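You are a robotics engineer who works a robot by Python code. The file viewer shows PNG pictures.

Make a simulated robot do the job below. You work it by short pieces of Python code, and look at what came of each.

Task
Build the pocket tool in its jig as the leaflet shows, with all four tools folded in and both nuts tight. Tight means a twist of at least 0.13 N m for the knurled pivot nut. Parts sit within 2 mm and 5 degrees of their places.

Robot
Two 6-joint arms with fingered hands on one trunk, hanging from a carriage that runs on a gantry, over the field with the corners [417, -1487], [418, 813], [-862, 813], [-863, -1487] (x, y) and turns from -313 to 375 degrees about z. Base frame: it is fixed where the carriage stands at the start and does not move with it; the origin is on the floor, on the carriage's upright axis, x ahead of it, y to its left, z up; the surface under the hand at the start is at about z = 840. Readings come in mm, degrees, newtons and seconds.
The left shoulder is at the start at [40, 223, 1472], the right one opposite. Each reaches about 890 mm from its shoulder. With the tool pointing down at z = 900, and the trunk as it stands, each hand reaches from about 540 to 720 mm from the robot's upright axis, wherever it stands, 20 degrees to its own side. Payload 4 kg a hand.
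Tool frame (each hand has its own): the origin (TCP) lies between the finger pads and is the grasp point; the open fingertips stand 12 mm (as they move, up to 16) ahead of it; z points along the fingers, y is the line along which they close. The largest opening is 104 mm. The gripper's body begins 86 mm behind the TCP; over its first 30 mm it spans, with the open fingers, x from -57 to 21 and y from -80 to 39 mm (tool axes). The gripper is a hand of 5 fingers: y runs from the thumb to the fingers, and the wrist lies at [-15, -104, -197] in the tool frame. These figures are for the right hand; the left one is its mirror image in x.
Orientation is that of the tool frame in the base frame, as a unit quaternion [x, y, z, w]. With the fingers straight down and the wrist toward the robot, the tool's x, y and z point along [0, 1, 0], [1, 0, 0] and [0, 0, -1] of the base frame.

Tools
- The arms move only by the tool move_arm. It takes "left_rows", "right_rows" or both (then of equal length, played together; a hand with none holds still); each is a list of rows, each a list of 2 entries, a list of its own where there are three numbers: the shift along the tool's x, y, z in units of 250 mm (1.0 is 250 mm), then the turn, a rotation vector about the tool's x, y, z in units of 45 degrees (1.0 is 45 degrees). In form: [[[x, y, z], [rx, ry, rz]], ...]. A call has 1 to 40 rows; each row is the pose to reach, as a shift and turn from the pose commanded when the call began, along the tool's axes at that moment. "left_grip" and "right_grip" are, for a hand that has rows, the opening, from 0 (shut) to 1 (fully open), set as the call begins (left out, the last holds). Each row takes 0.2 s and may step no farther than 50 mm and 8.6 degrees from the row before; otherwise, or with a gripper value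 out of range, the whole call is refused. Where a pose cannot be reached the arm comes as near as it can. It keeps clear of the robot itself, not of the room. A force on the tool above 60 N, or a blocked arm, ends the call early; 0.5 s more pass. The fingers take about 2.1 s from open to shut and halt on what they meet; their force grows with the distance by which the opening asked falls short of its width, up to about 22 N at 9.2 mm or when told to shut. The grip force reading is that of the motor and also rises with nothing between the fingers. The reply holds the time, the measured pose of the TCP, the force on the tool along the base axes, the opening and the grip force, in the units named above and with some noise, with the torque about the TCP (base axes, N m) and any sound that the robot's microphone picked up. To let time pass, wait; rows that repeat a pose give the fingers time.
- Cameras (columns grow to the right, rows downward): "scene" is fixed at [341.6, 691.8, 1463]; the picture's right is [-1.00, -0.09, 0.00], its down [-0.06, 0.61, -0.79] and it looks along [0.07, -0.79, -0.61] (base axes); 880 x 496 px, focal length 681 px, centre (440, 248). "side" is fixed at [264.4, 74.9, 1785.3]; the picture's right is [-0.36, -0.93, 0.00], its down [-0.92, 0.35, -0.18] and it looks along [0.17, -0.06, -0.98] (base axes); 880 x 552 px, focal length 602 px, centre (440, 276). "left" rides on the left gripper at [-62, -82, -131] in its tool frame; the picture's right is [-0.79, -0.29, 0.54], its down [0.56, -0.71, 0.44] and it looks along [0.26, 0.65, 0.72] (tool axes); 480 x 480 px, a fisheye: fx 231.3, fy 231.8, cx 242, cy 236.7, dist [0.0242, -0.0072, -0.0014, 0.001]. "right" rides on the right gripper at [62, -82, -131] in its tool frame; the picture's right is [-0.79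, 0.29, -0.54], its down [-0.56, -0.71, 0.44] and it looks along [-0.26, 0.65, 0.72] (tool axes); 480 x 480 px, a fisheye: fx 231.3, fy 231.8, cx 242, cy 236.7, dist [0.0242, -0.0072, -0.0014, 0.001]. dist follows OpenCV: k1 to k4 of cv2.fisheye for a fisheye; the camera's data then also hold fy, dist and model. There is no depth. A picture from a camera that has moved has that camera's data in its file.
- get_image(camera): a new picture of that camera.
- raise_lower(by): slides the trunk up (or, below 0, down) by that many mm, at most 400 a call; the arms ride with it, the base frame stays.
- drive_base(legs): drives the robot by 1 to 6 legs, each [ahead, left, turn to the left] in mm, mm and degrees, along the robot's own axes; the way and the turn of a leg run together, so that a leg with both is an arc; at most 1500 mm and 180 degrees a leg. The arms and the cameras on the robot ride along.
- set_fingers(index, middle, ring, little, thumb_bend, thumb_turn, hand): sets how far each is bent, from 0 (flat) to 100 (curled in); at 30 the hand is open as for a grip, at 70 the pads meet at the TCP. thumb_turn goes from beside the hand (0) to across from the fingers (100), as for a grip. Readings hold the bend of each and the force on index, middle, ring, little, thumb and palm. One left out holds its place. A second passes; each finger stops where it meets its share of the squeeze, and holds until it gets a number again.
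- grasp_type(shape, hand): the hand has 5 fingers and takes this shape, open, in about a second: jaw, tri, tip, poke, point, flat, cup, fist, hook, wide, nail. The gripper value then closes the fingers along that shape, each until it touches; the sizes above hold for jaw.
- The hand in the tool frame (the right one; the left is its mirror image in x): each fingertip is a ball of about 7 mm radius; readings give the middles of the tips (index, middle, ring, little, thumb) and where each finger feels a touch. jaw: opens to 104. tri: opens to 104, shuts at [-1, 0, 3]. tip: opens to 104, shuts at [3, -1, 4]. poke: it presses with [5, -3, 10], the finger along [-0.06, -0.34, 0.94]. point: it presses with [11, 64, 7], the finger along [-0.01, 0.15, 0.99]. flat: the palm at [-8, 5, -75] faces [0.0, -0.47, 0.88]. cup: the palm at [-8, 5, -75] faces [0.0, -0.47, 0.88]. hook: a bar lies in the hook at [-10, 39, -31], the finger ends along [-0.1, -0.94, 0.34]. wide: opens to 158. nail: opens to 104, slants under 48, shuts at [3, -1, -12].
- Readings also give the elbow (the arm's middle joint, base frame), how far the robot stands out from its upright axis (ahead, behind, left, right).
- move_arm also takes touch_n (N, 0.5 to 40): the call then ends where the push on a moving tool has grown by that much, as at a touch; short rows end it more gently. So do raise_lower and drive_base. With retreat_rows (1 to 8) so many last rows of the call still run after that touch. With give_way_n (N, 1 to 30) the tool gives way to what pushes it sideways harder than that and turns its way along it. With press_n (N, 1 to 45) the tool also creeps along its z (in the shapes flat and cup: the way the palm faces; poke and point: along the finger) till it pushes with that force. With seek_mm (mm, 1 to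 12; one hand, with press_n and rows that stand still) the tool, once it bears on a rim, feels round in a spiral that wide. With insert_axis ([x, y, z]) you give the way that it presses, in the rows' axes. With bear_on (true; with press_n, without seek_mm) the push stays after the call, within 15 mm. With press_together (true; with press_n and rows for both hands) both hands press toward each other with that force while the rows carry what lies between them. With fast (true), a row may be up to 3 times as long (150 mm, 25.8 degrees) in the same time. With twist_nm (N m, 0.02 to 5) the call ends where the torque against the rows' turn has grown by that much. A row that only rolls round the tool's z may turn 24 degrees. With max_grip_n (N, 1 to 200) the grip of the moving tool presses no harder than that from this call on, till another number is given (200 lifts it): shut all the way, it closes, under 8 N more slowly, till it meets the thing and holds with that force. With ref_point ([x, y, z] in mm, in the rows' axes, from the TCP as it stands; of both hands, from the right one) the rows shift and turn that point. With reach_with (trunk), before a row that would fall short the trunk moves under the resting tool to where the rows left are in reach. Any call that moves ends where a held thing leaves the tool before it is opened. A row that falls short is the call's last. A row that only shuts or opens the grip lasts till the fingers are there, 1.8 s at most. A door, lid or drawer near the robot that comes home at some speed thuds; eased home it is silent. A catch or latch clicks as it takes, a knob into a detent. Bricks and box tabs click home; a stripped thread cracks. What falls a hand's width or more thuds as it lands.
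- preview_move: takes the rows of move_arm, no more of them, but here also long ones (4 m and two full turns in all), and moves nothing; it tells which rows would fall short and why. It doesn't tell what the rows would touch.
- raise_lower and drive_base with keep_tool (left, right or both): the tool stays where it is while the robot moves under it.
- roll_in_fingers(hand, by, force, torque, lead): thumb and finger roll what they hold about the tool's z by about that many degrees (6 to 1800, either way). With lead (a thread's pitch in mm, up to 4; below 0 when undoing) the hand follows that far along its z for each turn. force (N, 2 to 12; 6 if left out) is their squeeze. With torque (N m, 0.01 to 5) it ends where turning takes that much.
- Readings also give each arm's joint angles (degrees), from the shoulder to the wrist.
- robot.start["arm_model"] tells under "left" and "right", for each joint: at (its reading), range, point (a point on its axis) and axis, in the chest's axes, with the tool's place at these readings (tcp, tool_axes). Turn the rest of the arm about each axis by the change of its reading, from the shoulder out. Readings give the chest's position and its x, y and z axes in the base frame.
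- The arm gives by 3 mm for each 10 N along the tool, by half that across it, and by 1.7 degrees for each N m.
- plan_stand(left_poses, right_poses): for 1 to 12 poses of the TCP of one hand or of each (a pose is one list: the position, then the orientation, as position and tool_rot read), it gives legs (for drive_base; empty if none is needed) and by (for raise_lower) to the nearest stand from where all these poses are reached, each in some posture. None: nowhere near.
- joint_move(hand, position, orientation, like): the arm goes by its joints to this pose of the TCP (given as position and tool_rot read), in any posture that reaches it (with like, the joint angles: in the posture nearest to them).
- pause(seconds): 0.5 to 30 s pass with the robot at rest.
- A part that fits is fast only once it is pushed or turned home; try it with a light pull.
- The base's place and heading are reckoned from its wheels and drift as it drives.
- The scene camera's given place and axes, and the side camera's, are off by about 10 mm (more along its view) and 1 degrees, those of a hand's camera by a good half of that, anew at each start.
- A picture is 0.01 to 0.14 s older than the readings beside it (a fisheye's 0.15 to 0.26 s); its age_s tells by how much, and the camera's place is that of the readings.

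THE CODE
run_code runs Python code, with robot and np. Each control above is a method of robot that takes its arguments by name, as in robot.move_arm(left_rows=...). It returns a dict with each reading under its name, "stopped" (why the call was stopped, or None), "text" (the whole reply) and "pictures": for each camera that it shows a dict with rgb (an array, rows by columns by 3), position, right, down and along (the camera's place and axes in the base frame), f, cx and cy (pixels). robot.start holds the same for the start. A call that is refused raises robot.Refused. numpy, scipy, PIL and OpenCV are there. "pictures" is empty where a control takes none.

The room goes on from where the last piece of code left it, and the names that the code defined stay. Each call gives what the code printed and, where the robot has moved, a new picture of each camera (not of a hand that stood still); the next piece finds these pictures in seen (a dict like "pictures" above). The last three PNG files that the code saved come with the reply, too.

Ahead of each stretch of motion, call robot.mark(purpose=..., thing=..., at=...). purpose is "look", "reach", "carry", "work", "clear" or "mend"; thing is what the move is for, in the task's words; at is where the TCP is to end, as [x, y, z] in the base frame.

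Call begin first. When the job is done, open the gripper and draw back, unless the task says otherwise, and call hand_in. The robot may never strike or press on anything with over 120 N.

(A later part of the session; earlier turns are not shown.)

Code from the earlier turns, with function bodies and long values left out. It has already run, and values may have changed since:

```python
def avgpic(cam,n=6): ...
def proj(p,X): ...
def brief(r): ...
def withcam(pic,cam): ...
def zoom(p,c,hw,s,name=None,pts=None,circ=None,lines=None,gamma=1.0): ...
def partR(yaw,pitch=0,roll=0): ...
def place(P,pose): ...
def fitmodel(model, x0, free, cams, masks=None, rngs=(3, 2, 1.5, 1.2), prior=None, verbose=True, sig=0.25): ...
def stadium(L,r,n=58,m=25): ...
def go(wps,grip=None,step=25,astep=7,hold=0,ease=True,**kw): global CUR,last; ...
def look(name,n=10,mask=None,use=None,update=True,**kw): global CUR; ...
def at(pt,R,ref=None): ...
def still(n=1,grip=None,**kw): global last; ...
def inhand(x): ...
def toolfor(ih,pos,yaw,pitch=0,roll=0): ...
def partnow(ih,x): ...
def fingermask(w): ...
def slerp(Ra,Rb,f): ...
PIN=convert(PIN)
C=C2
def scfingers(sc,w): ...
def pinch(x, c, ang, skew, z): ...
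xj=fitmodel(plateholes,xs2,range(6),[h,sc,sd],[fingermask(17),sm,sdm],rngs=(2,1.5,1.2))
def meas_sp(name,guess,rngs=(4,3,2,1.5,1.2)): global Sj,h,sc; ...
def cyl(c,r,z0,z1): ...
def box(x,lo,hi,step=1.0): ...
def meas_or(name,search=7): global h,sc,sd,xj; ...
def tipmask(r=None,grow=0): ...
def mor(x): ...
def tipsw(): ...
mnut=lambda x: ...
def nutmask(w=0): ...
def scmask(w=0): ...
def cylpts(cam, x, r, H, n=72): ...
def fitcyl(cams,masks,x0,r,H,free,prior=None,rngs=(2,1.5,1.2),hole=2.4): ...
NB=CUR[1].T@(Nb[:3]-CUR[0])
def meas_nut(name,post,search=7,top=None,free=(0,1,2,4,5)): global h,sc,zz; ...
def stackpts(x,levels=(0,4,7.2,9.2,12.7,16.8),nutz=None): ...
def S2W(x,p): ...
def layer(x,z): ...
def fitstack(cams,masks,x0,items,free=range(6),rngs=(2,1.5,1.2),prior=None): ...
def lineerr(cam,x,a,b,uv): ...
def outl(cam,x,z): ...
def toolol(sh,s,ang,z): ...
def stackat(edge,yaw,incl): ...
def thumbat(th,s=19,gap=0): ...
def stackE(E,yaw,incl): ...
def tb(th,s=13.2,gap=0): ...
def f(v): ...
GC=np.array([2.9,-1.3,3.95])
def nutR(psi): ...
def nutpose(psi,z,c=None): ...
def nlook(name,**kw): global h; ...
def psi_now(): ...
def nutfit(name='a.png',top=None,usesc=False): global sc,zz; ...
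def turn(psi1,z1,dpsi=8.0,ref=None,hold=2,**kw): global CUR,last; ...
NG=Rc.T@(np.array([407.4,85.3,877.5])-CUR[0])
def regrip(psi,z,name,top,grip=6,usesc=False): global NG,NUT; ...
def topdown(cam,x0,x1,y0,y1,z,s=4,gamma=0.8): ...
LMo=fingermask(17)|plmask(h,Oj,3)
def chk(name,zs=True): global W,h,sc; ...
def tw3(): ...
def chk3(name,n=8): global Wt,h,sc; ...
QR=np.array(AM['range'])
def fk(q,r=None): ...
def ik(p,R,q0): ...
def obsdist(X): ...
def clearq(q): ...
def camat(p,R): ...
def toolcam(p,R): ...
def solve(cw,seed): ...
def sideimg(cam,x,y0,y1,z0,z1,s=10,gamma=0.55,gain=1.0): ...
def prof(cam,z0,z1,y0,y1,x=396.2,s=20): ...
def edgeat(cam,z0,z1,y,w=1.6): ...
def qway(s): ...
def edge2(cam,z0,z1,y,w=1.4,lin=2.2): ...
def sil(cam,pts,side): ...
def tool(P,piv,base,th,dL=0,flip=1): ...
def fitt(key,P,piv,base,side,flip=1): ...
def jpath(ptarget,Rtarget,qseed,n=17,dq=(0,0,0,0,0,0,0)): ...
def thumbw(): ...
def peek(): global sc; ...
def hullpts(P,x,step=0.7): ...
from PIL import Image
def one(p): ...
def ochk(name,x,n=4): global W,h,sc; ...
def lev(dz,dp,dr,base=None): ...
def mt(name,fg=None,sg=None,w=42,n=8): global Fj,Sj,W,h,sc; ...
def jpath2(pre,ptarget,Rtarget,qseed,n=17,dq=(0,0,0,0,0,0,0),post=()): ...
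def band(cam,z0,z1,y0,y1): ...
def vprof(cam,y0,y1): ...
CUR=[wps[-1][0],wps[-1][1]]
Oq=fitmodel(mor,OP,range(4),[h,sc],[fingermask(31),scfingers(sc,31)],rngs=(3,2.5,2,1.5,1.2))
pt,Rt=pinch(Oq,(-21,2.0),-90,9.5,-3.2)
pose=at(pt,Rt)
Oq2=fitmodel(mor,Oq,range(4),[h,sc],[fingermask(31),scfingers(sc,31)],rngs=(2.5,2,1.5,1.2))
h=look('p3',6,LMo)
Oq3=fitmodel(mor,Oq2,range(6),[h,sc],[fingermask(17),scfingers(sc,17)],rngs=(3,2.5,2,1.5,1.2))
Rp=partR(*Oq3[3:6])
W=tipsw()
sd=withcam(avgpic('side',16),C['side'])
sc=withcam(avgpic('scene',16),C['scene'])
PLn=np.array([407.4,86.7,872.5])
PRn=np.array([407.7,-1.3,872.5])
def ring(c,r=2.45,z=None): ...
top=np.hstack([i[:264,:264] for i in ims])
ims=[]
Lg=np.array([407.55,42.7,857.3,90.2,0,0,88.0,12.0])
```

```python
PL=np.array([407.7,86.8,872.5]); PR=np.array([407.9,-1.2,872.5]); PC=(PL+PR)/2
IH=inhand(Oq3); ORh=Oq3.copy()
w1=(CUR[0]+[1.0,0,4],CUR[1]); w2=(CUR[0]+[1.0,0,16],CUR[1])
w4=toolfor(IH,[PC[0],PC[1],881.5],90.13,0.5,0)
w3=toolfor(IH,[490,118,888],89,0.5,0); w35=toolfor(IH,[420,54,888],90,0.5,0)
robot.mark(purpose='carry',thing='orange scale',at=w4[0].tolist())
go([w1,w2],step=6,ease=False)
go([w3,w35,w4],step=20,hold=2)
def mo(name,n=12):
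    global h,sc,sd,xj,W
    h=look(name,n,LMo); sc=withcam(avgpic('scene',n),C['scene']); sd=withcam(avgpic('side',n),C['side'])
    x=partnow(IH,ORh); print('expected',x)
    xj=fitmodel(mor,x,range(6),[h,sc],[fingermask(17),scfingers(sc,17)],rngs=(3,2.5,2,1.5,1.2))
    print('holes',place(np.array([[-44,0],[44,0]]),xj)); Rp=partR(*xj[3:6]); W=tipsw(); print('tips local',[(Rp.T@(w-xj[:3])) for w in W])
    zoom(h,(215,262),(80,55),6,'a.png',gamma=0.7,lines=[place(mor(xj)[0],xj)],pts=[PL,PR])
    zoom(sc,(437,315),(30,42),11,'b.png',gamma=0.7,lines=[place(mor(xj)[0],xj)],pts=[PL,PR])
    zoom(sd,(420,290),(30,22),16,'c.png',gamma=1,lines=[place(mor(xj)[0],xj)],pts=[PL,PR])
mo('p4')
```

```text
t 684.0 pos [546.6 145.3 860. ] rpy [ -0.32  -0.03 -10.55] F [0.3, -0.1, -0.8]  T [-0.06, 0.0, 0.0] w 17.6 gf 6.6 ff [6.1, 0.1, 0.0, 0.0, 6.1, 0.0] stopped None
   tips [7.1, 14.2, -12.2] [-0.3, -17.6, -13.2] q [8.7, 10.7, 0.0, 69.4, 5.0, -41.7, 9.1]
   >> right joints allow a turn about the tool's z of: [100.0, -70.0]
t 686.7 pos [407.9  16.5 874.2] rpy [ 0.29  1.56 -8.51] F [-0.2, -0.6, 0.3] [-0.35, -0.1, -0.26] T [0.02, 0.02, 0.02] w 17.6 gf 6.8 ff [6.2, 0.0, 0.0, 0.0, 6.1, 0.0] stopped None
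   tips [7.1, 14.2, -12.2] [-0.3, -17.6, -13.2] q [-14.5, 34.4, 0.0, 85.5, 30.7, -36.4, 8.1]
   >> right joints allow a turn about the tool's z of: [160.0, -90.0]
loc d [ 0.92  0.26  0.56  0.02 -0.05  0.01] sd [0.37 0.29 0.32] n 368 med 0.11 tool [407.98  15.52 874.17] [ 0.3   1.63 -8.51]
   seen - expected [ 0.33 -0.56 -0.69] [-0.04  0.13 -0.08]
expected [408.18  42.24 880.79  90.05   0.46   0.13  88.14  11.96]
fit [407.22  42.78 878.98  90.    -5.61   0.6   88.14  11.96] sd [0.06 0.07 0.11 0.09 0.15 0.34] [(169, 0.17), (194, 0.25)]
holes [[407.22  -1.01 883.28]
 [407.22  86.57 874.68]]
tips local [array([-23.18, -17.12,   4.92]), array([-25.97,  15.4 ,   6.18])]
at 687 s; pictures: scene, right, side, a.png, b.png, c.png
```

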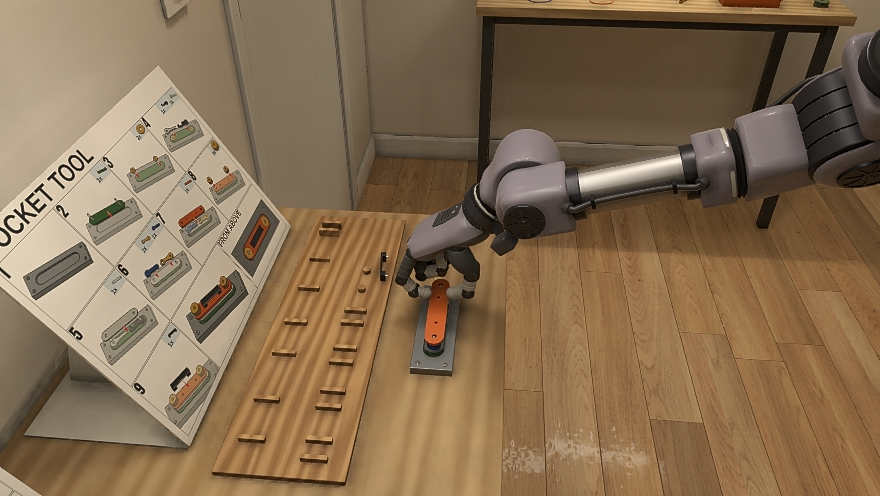

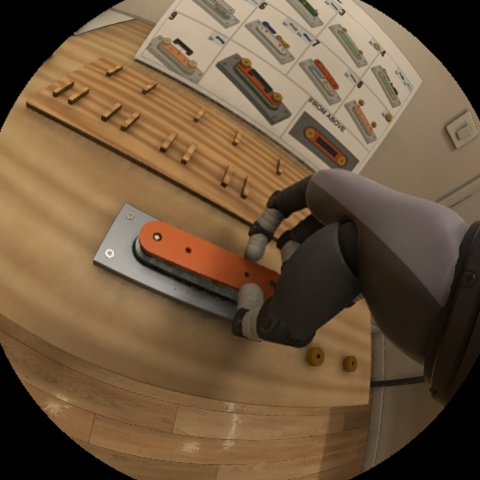

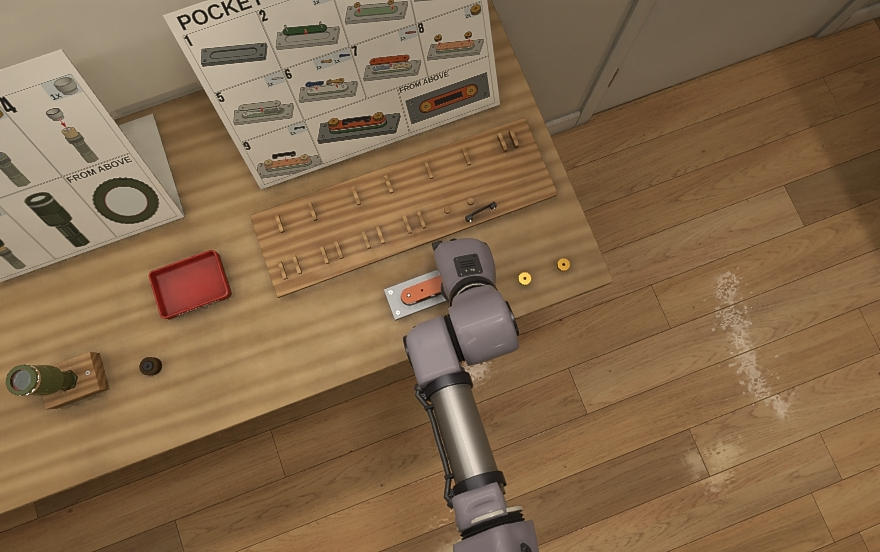

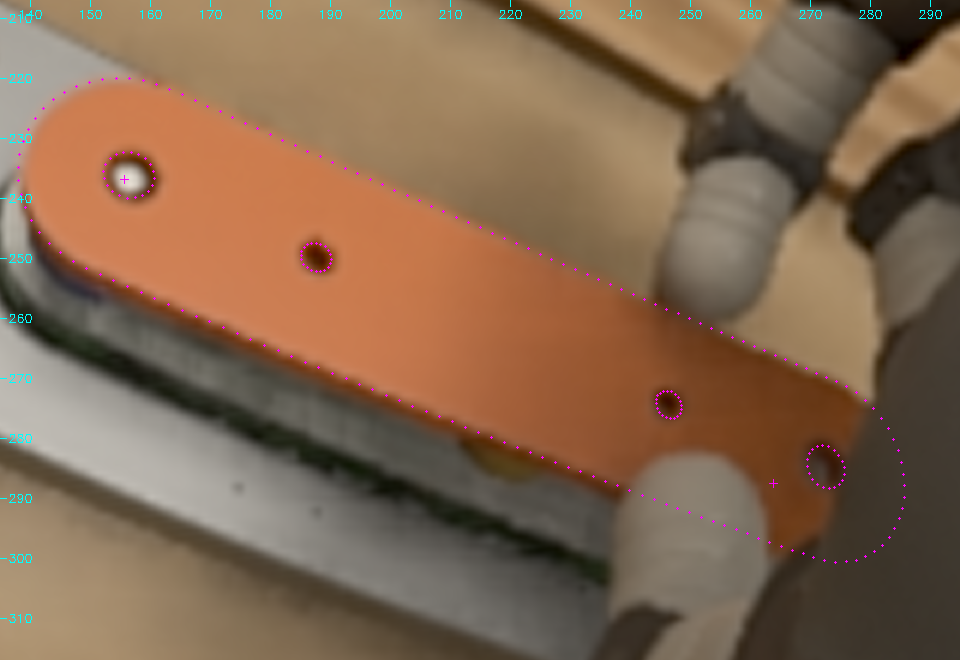

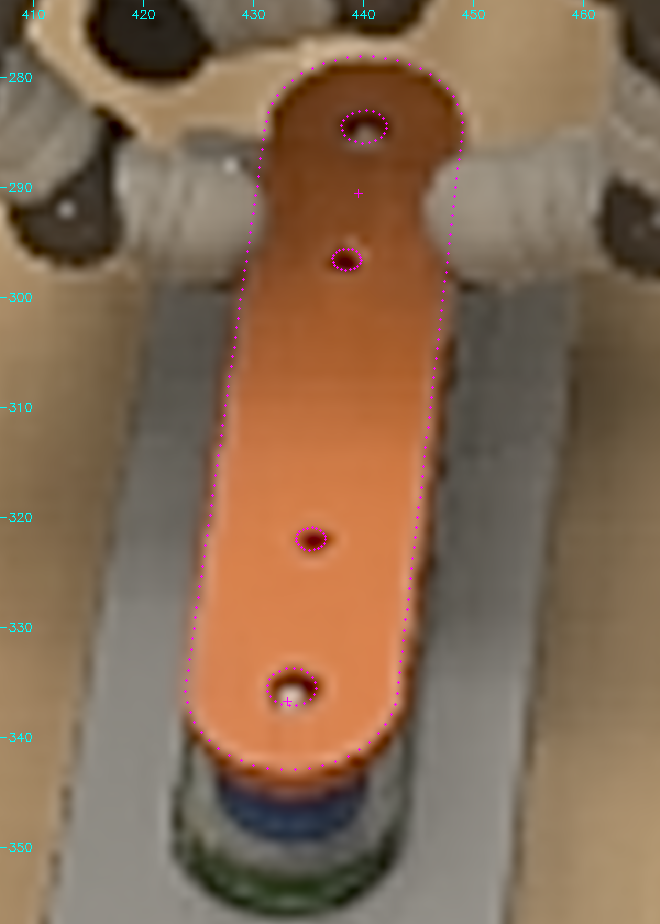

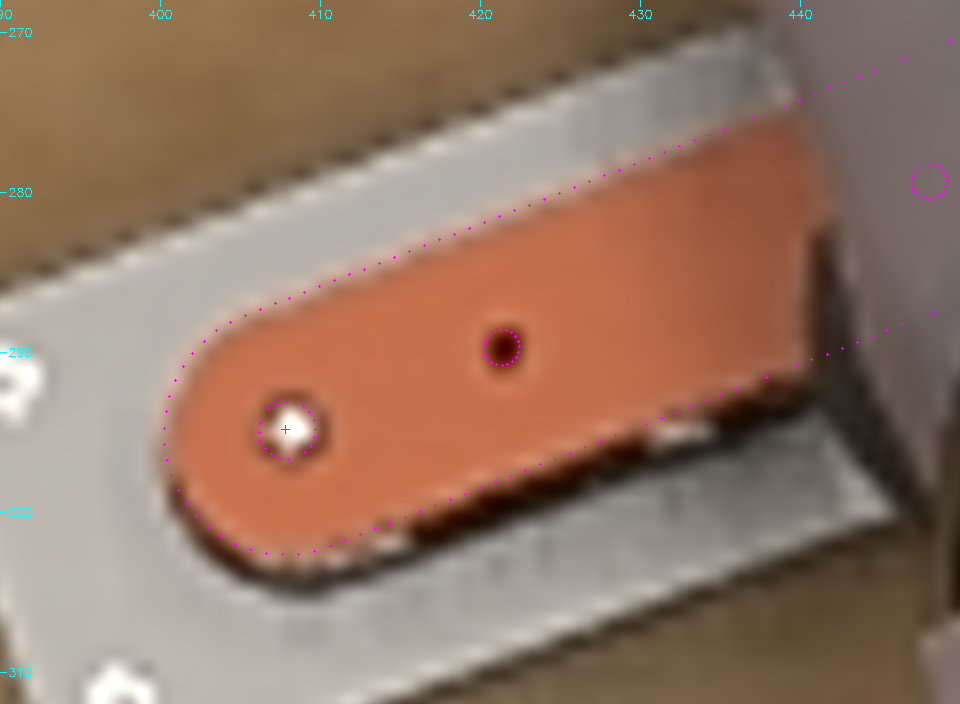

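```python
IH=inhand(xj); ORh=xj.copy()
def twohole(L,Rr,roll=0):
    d=np.array(L)-np.array(Rr); yaw=np.degrees(np.arctan2(d[1],d[0])); pit=np.degrees(np.arcsin(d[2]/88.0))
    c=np.array(L)-partR(yaw,pit,roll)@[44,0,0]; return toolfor(IH,c,yaw,pit,roll)
w1=twohole([407.4,86.5,874.0],[407.75,-1.4,877.9])
robot.mark(purpose='carry',thing='orange scale',at=w1[0].tolist())
go([w1],step=2,astep=2,hold=2,touch_n=3)
mo('p5')
```

```text
t 688.1 pos [407.8  16.8 870.5] rpy [ 3.23  1.45 -8.07] F [-0.8, -0.7, 0.2] [0.34, 0.41, -0.25] T [0.02, 0.01, 0.0] w 17.6 gf 7.2 ff [6.2, 0.0, 0.1, 0.0, 6.1, 0.1] stopped None
   tips [7.1, 14.2, -12.2] [-0.3, -17.6, -13.2] q [-14.0, 35.4, 0.0, 84.0, 37.2, -35.4, 4.5]
   >> right joints allow a turn about the tool's z of: [160.0, -80.0]
loc d [-0.74 -0.18  0.59  0.01 -0.06  0.05] sd [0.37 0.29 0.33] n 360 med 0.12 tool [407.82  16.08 870.23] [ 3.18  1.5  -8.11]
   seen - expected [-0.71  0.49  0.53] [-0.24  0.05  0.05]
expected [406.85  43.06 876.37  90.28  -2.78   0.05  88.14  11.96]
fit [407.22  42.73 875.33  90.38  -3.7   -0.17  88.14  11.96] sd [0.05 0.06 0.1  0.09 0.15 0.36] [(169, 0.18), (190, 0.16)]
holes [[407.51  -1.17 878.17]
 [406.92  86.64 872.48]]
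tips local [array([-23.02, -16.74,   5.55]), array([-25.78,  15.78,   6.89])]
at 688 s; pictures: scene, right, side, a.png, b.png, c.png
```

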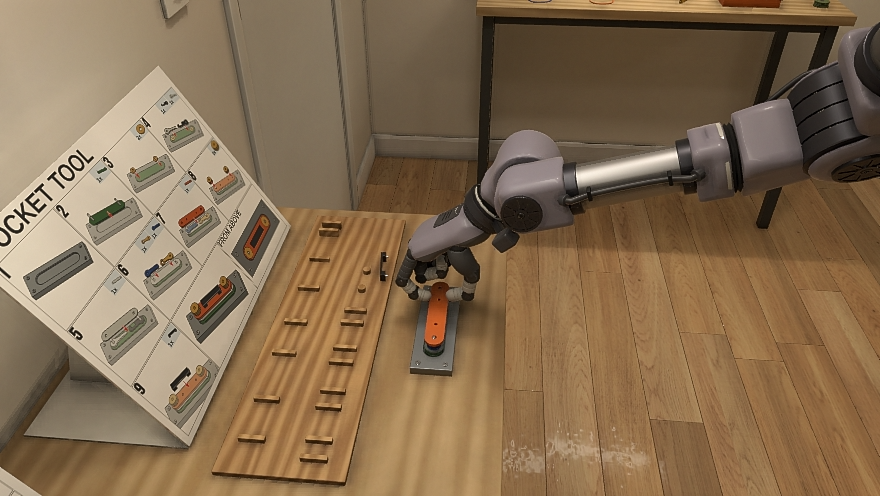

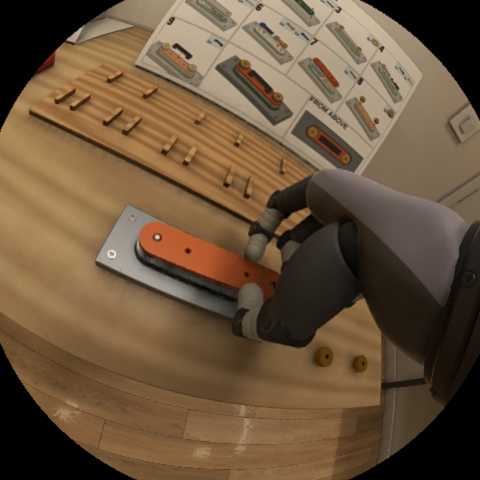

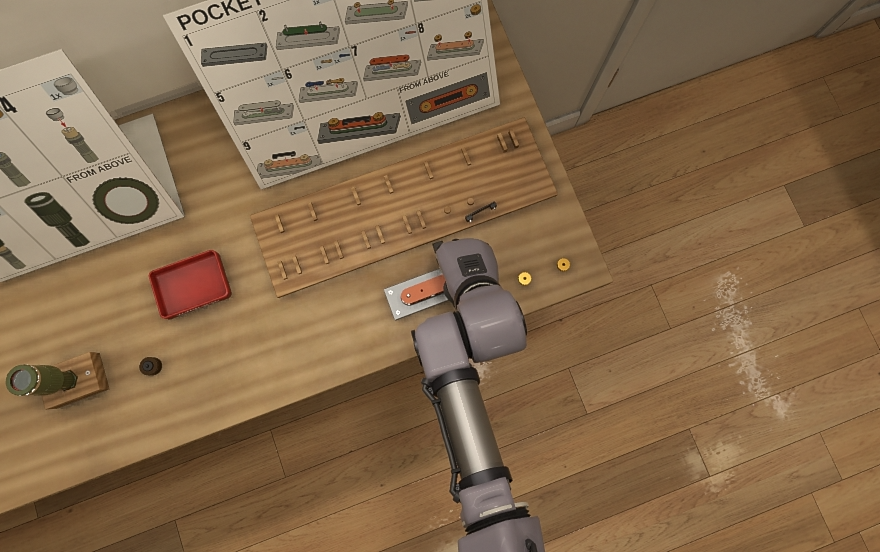

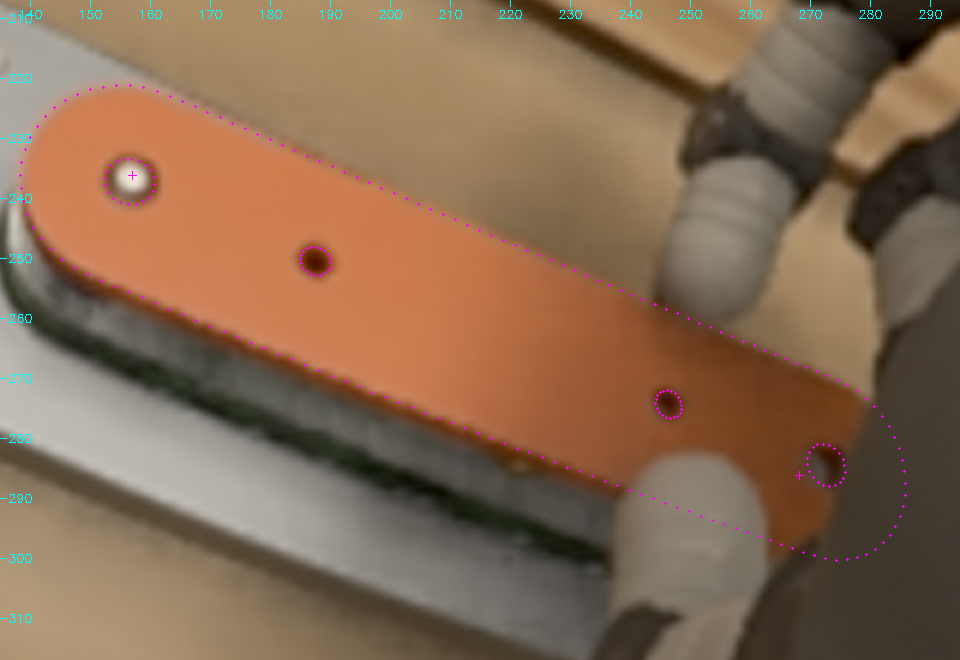

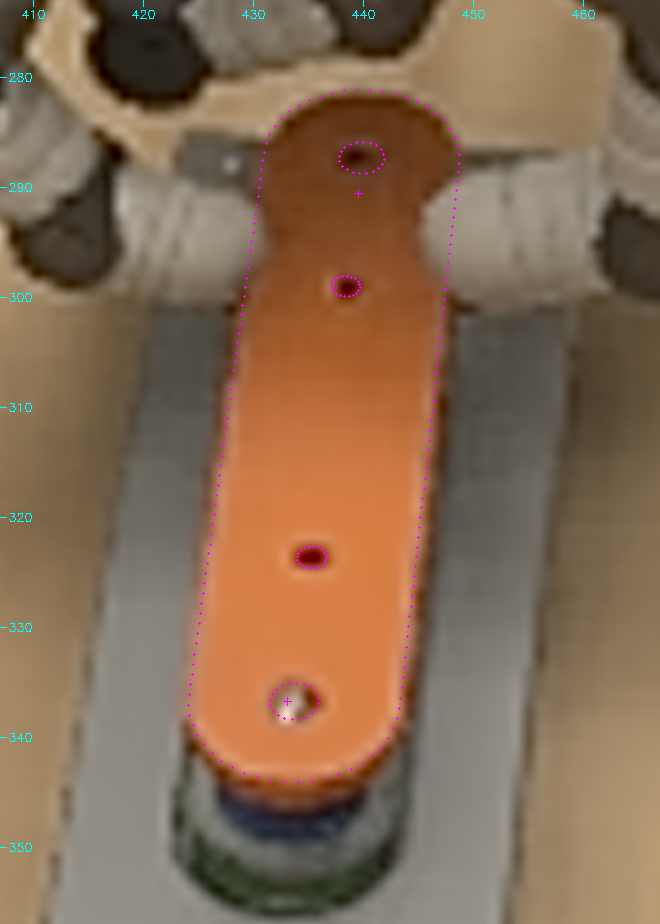

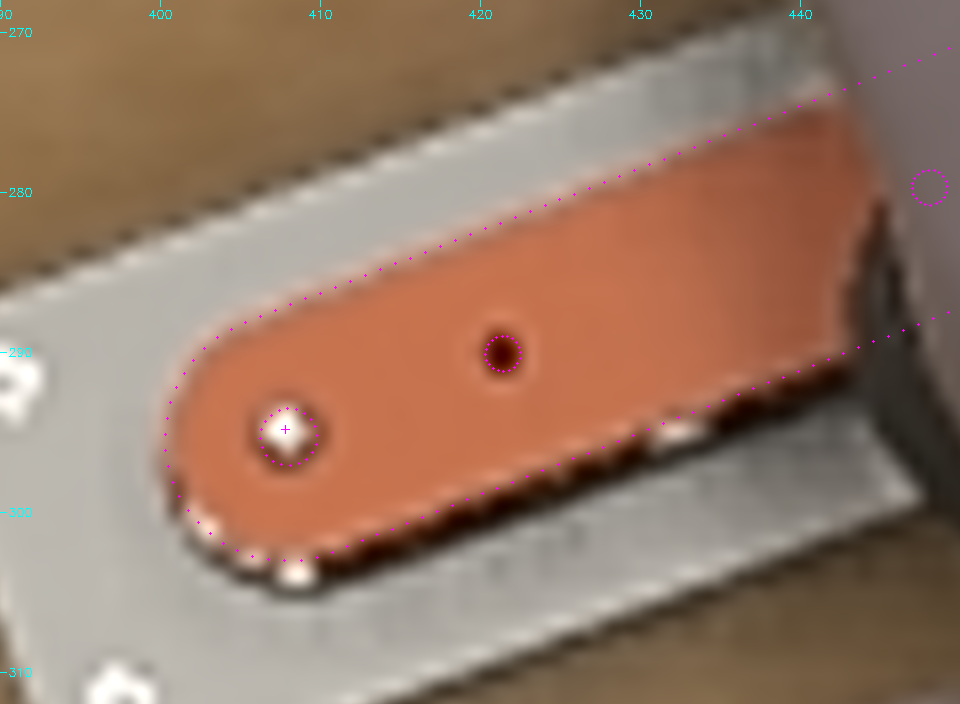

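```python
IH=inhand(xj); ORh=xj.copy()
w1=twohole([407.3,86.7,872.0],[407.85,-1.25,873.0]); w2=twohole([407.4,86.7,868.3],[407.85,-1.25,868.3])
robot.mark(purpose='carry',thing='orange scale',at=w2[0].tolist())
go([w1,w2],step=1.8,astep=1.5,hold=2,touch_n=3)
mo('p6')
```

```text
t 689.9 pos [407.4  16.9 861.8] rpy [ 6.99  2.29 -8.15] F [-0.1, -0.3, -0.5] [0.01, -0.07, 0.08] T [0.02, 0.0, -0.01] w 17.6 gf 6.8 ff [6.3, 0.1, 0.0, 0.1, 6.2, 0.0] stopped None
   tips [7.1, 14.2, -12.2] [-0.3, -17.6, -13.2] q [-12.2, 36.1, 0.0, 80.7, 45.8, -35.6, -0.9]
   >> right joints allow a turn about the tool's z of: [150.0, -60.0]
loc d [-0.08  0.22  0.01  0.03 -0.07  0.  ] sd [0.37 0.28 0.32] n 364 med 0.12 tool [407.48  16.09 861.28] [ 6.98  2.41 -8.1 ]
   seen - expected [-0.68 -0.35 -0.21] [ 0.18  0.17 -0.02]
expected [406.97  42.33 868.17  90.27   0.18   0.17  88.14  11.96]
fit [407.02  42.27 868.52  90.23   1.16   0.22  88.14  11.96] sd [0.05 0.06 0.1  0.09 0.14 0.32] [(169, 0.12), (193, 0.16)]
holes [[407.19  -1.72 867.63]
 [406.84  86.26 869.42]]
tips local [array([-22.85, -16.71,   5.6 ]), array([-25.61,  15.82,   6.96])]
at 690 s; pictures: scene, right, side, a.png, b.png, c.png
```

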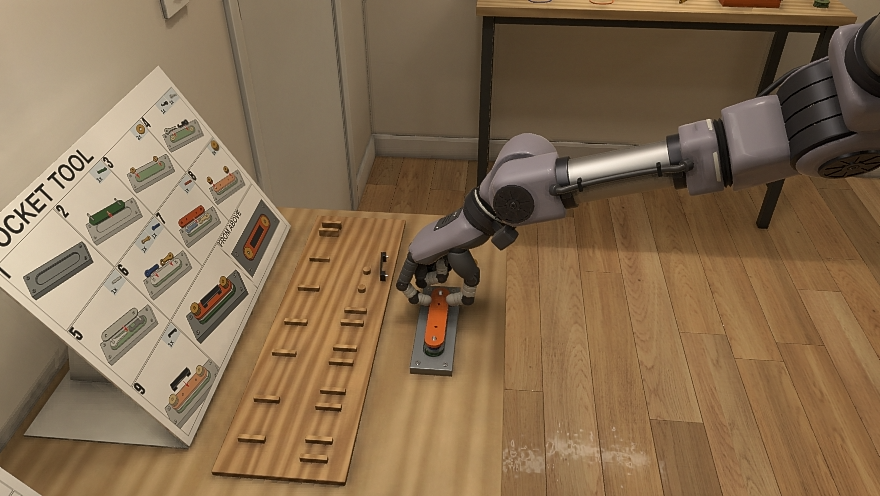

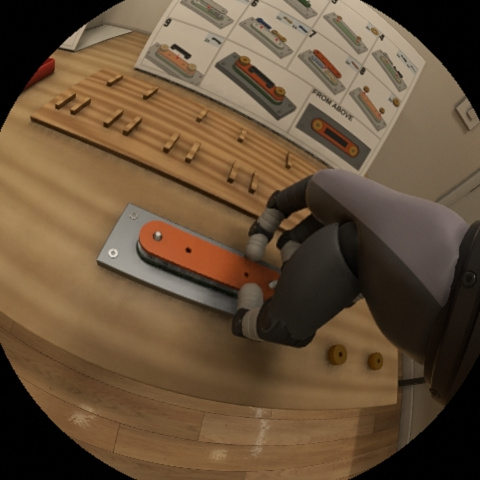

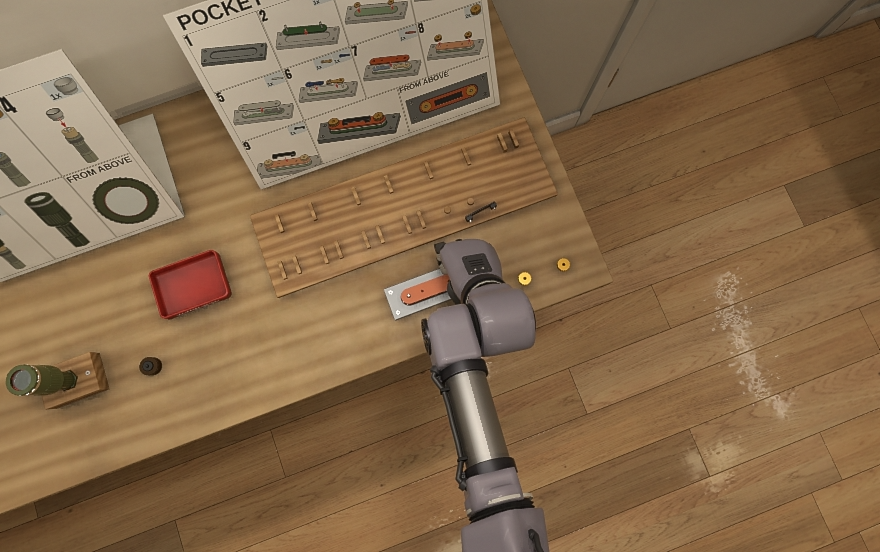

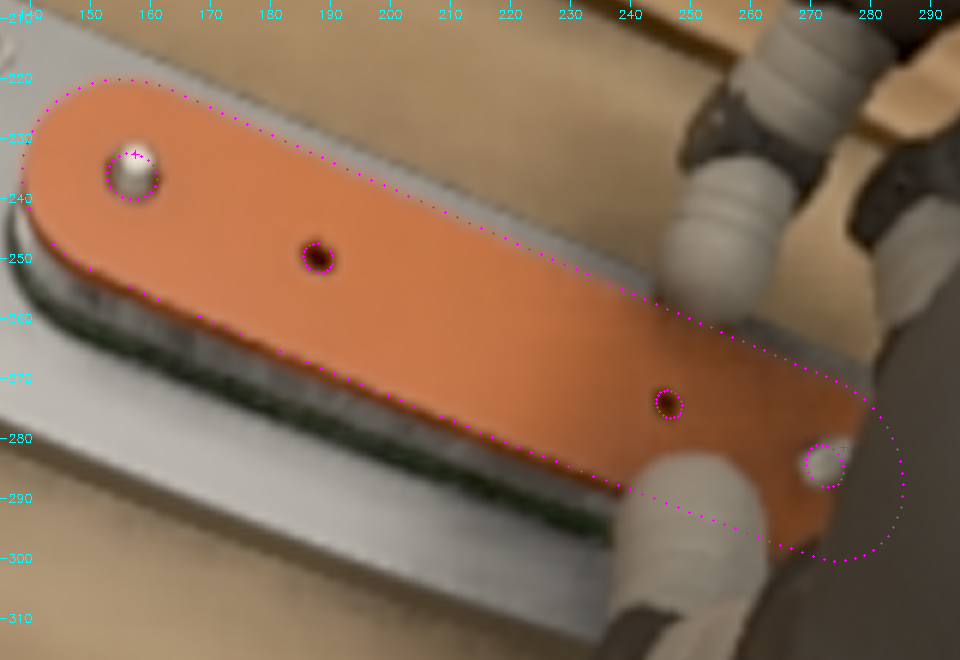

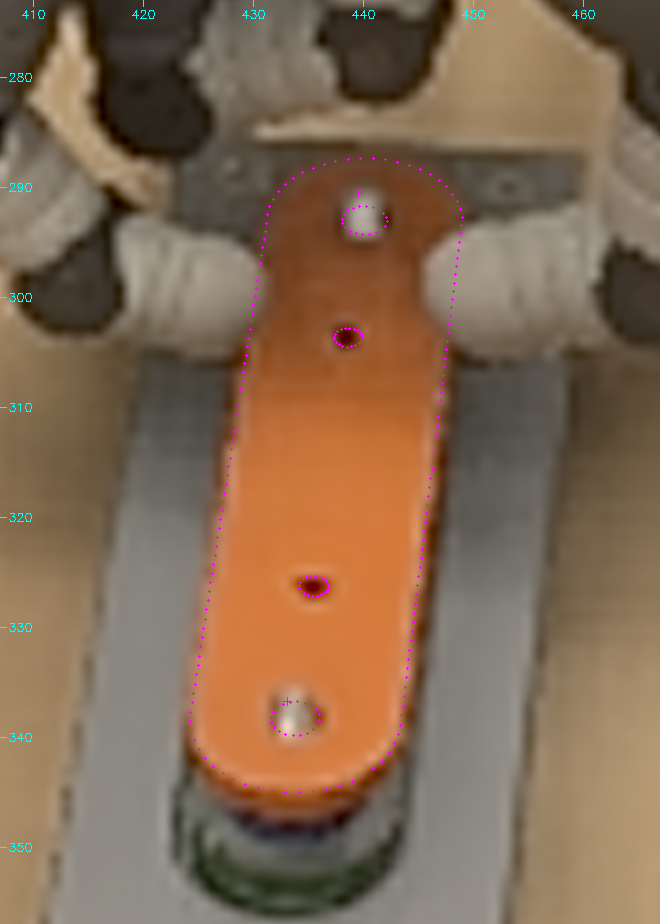

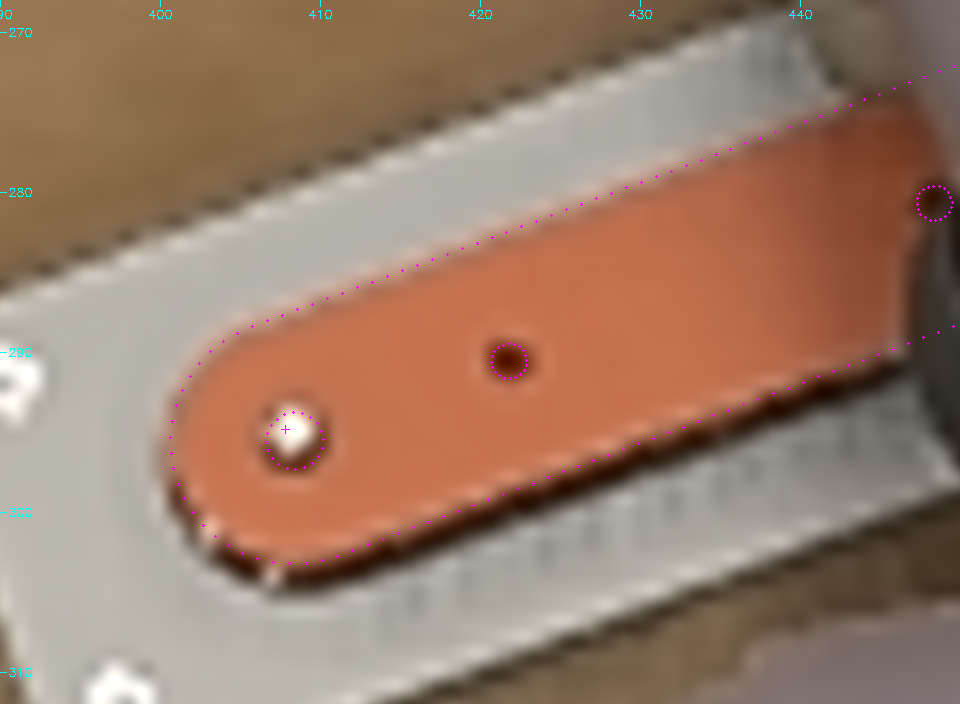

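```python
IH=inhand(xj); ORh=xj.copy()
w1=twohole([407.2,86.4,866.3],[407.55,-1.6,865.9])
robot.mark(purpose='carry',thing='orange scale',at=w1[0].tolist())
go([w1],step=1.2,astep=1,hold=1,touch_n=2)
robot.mark(purpose='clear',thing='orange scale',at=(w1[0]+[0,0,20]).tolist())
still(2,grip=34/104)
h=look('p7',8,LMo); sc=withcam(avgpic('scene',8),C['scene'])
x=np.array([407.4,42.4,864.9,90.2,0,0,88.14,11.96])
Oj=fitmodel(mor,x,range(6),[h,sc],[fingermask(34),scfingers(sc,34)],rngs=(3,2.5,2,1.5,1.2)); print(place(np.array([[-44,0],[44,0]]),Oj))
zoom(h,(215,262),(80,55),6,'a.png',gamma=0.7,lines=[place(mor(Oj)[0],Oj)],pts=[PL,PR])
zoom(sc,(437,318),(30,42),11,'b.png',gamma=0.7,lines=[place(mor(Oj)[0],Oj)],pts=[PL,PR])
```

```text
t 690.8 pos [409.6  18.  858.9] rpy [ 6.47  1.68 -8.03] F [0.3, -0.4, -0.4]  T [0.01, 0.0, 0.04] w 17.5 gf 7.2 ff [6.0, 0.0, 0.0, 0.1, 6.1, 0.0] stopped None
   tips [7.1, 14.2, -12.2] [-0.3, -17.6, -13.2] q [-12.2, 35.5, 0.0, 80.4, 44.5, -34.7, -0.9]
   >> right joints allow a turn about the tool's z of: [150.0, -70.0]
t 692.4 pos [409.8  17.7 859.1] rpy [ 6.47  1.68 -8.03] F [-1.2, -0.3, -0.9] [-0.12, 0.02, 0.04] T [0.06, 0.01, 0.0] w 34.3 gf 0.0 ff [0.0, 0.0, 0.1, 0.1, 0.1, 0.0] stopped None
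   tips [8.0, 22.6, -11.3] [0.6, -25.2, -13.4] q [-12.2, 35.5, 0.0, 80.4, 44.5, -34.7, -0.9]
   >> right joints allow a turn about the tool's z of: [150.0, -70.0]
   touch None
loc d [-0.47  0.43  0.56  0.03 -0.09  0.04] sd [0.37 0.28 0.32] n 364 med 0.15 tool [408.52  16.06 859.01] [ 6.28  1.77 -8.07]
   seen - expected [ 0.66 -0.05 -0.26] [ 0.12 -0.31  0.07]
fit [407.78  42.64 865.02  90.32  -0.11  -0.89  88.14  11.96] sd [0.05 0.07 0.1  0.08 0.14 0.32] [(183, 0.14), (228, 0.22)]
[[408.03  -1.36 865.11]
 [407.53  86.64 864.93]]
at 692 s; pictures: scene, right, side, a.png, b.png
```

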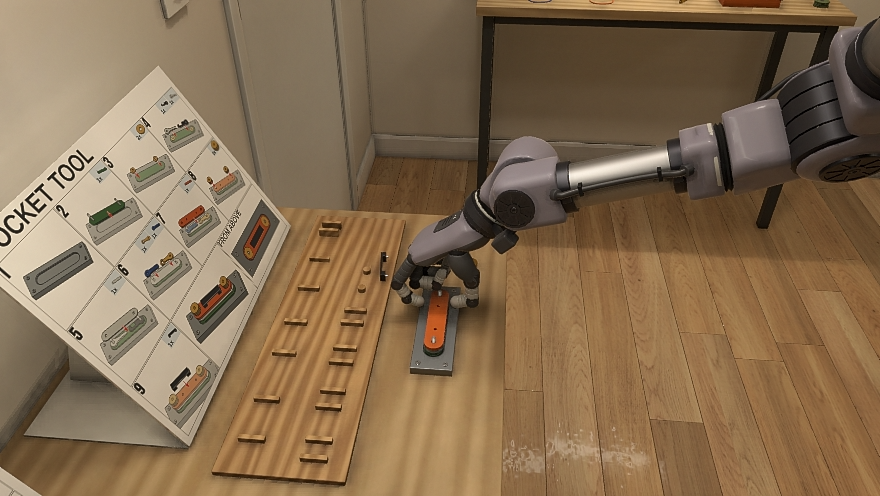

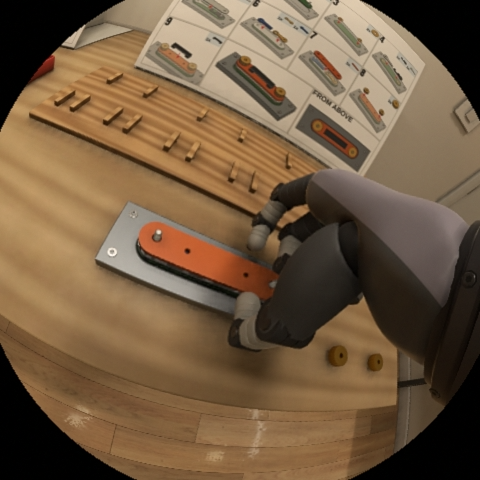

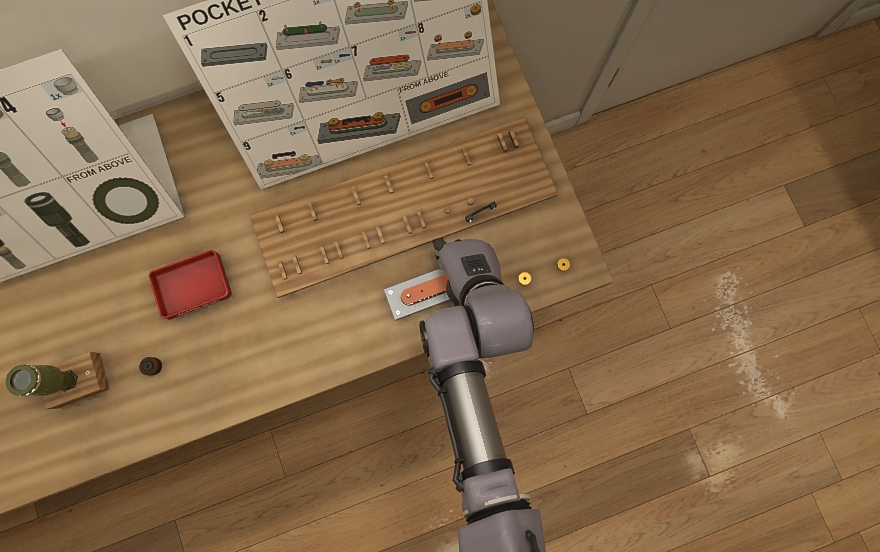

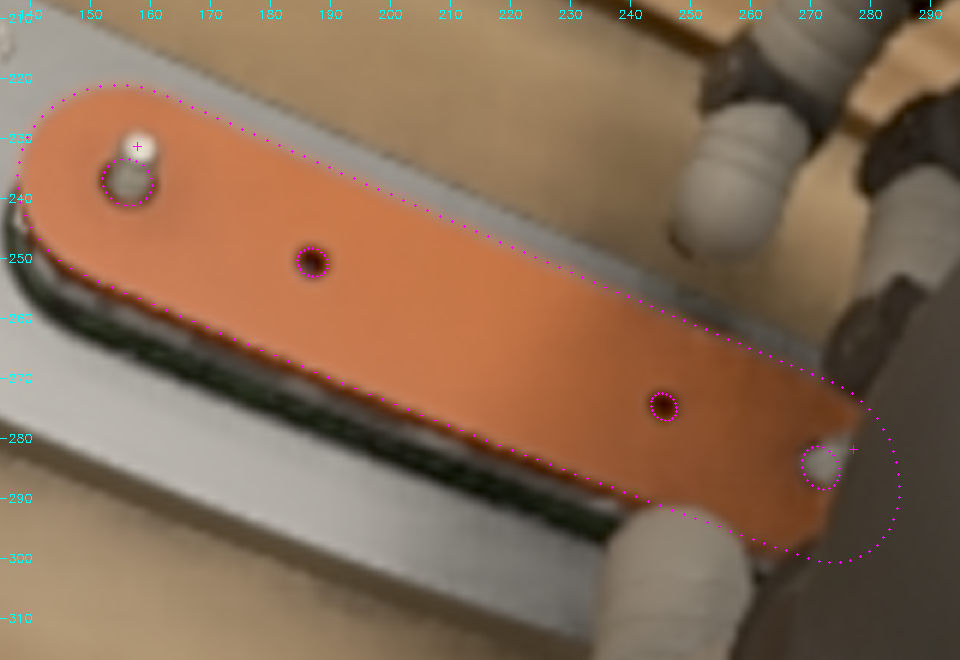

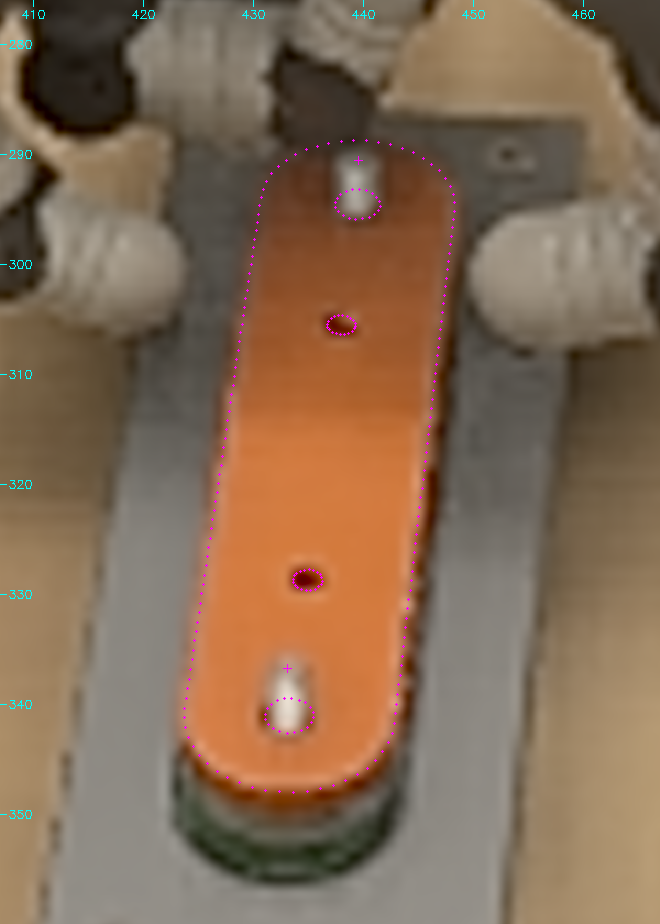

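```python
import time
PL=np.array([407.55,86.65,872.5]); PR=np.array([408.0,-1.35,872.5])
print(QR)
for nm,P_ in (('R',PR),('L',PL)):
    for sgn in (1,-1):
        q=np.array([-14,30,0,85,20,-35,10.])
        for psi in range(0,sgn*170,sgn*20):
            p,Rr=nutpose(psi,877,P_); q,e=ik(p,Rr,q); print(nm,psi,np.round(q),round(e,1),'margin',np.round(np.minimum(q-QR[:,0],QR[:,1]-q)[[0,1,3,4,5,6]].min()))
            if e>1: break
print(GC,NG,NB)
```

```text
[[ -66.  170.]
 [ -23.  147.]
 [   0.    0.]
 [   2.  144.]
 [-164.  164.]
 [-115.  115.]
 [-172.  172.]]
R 0 [-16.  40.   0.  84.  47. -30.  -9.] 0.0 margin 50.0
R 20 [-11.  45.   0.  78.  78. -39. -49.] 0.0 margin 55.0
R 40 [ -1.  45.   0.  66.  89. -56. -77.] 0.0 margin 59.0
R 60 [ 13.  42.   0.  50.  84. -75. -99.] 0.0 margin 40.0
R 80 [  34.   37.    0.   21.   67.  -87. -127.] 1.8 margin 19.0
R 0 [-16.  40.   0.  84.  47. -30.  -9.] 0.0 margin 50.0
R -20 [-17.  33.   0.  84.  15. -31.  30.] 0.0 margin 49.0
R -40 [-14.  28.   0.  83.  -6. -41.  57.] 0.0 margin 51.0
R -60 [-10.  23.   0.  81. -17. -55.  75.] 0.0 margin 46.0
R -80 [ -4.  19.   0.  77. -22. -68.  89.] 0.0 margin 42.0
R -100 [  3.  17.   0.  70. -23. -80. 103.] 0.0 margin 35.0
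R -120 [ 11.  16.   0.  61. -20. -90. 117.] 0.0 margin 25.0
R -140 [ 20.  16.   0.  49. -14. -97. 132.] 0.0 margin 18.0
R -160 [ 31.  18.   0.  33.  -6. -99. 146.] 0.0 margin 16.0
L 0 [-19.  29.   0.  94.  27. -35.   2.] 0.0 margin 47.0
L 20 [-16.  36.   0.  92.  55. -39. -31.] 0.0 margin 50.0
L 40 [-10.  39.   0.  85.  75. -51. -60.] 0.0 margin 56.0
L 60 [ -1.  38.   0.  76.  80. -68. -82.] 0.0 margin 47.0
L 80 [   9.   35.    0.   65.   75.  -84. -101.] 0.0 margin 31.0
L 100 [  19.   30.    0.   54.   64.  -97. -120.] 0.0 margin 18.0
L 120 [  27.   25.    0.   43.   49. -105. -140.] 0.0 margin 10.0
L 140 [  32.   21.    0.   36.   33. -108. -158.] 0.0 margin 7.0
L 160 [  29.   17.    0.   42.   20. -112. -172.] 3.7 margin 0.0
L 0 [-19.  29.   0.  94.  27. -35.   2.] 0.0 margin 47.0
L -20 [-18.  22.   0.  93.   1. -38.  33.] 0.0 margin 45.0
L -40 [-15.  16.   0.  91. -17. -48.  57.] 0.0 margin 39.0
L -60 [-11.  12.   0.  87. -28. -60.  74.] 0.0 margin 35.0
L -80 [ -5.   8.   0.  82. -33. -73.  89.] 0.0 margin 31.0
L -100 [  2.   7.   0.  76. -33. -85. 104.] 0.0 margin 30.0
L -120 [  9.   7.   0.  68. -28. -96. 119.] 0.0 margin 19.0
L -140 [  16.    8.    0.   59.  -20. -104.  135.] 0.0 margin 11.0
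L -160 [  22.   10.    0.   51.   -8. -109.  152.] 0.0 margin 6.0
[ 2.9  -1.3   3.95] [ 2.9  -1.3   3.95] [ 5.28 -1.74 11.87]
at 692 s; pictures: none, as the robot has not moved
```

```python
NUT=np.array([372.0,-96.0,850.9])
hv=nutpose(0,874)
w1=(CUR[0]+[0,0,24],CUR[1]); w2=(np.array([392,-45,886.]),slerp(CUR[1],hv[1],0.6))
robot.mark(purpose='reach',thing='knurled pivot nut',at=nutpose(0,849.8)[0].tolist())
go([w1,w2,hv],step=22)
last=robot.grasp_type(shape='tip',hand='right'); brief(last)
g=nlook('k1')
sc=withcam(avgpic('scene',12),C['scene'])
zz,L=fitcyl([h,sc],[tipmask(),np.zeros((496,880),bool)],np.r_[NUT,0,0,0],9.66,7.97,[0,1,2],hole=2.47,rngs=(3,2.5,2,1.5,1.2))
zoom(h,tuple(np.round(proj(h,NUT))),(30,30),12,'a.png',gamma=0.7,lines=[L[0]])
zoom(sc,tuple(np.round(proj(sc,NUT))),(20,30),14,'b.png',gamma=0.7,lines=[L[1]])
```

```text
t 694.4 pos [373.9 -98.6 877.2] rpy [ 0.17 -2.92 -0.33] F [-0.1, -0.4, -0.4]  T [0.03, 0.02, -0.02] w 34.3 gf 0.0 ff [0.1, 0.0, 0.0, 0.1, 0.0, 0.0] stopped None
   tips [8.0, 22.6, -11.3] [0.6, -25.2, -13.4] q [-14.1, 49.5, 0.0, 69.2, 81.8, -27.0, -37.3]
   >> right joints allow a turn about the tool's z of: [0.0, -40.0]
t 695.3 pos [373.5 -98.4 877. ] rpy [ 0.01 -2.92 -0.24] F [0.3, -0.1, 0.6]  T [0.01, 0.0, -0.02] w 93.8 gf 0.0 ff [0.1, 0.0, 0.0, 0.1, 0.0, 0.0] stopped None
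   tips [11.7, 56.3, 2.5] [-0.5, -58.2, 2.2] q [-14.2, 49.5, 0.0, 69.2, 81.4, -27.0, -37.0]
loc d [ 0.31  1.49  1.19 -0.02 -0.    0.09] sd [0.32 0.28 0.44] n 515 med 0.21 tool [ 373.02 -100.5   876.9 ] [-0.06 -2.8  -0.31]
   seen - expected [-0.07 -1.6  -1.11] [-0.06  0.2  -0.31]
   GC [371.93 -97.6  872.89] tilt [-0.06  0.2  -0.  ] psi -0.30552298697615854
cyl [371.58 -94.91 851.13   0.     0.     0.     9.66   7.97   2.47] sd [0.07 0.08 0.12] [(122, 0.1), (124, 0.1)]
at 695 s; pictures: scene, right, side, a.png, b.png
```

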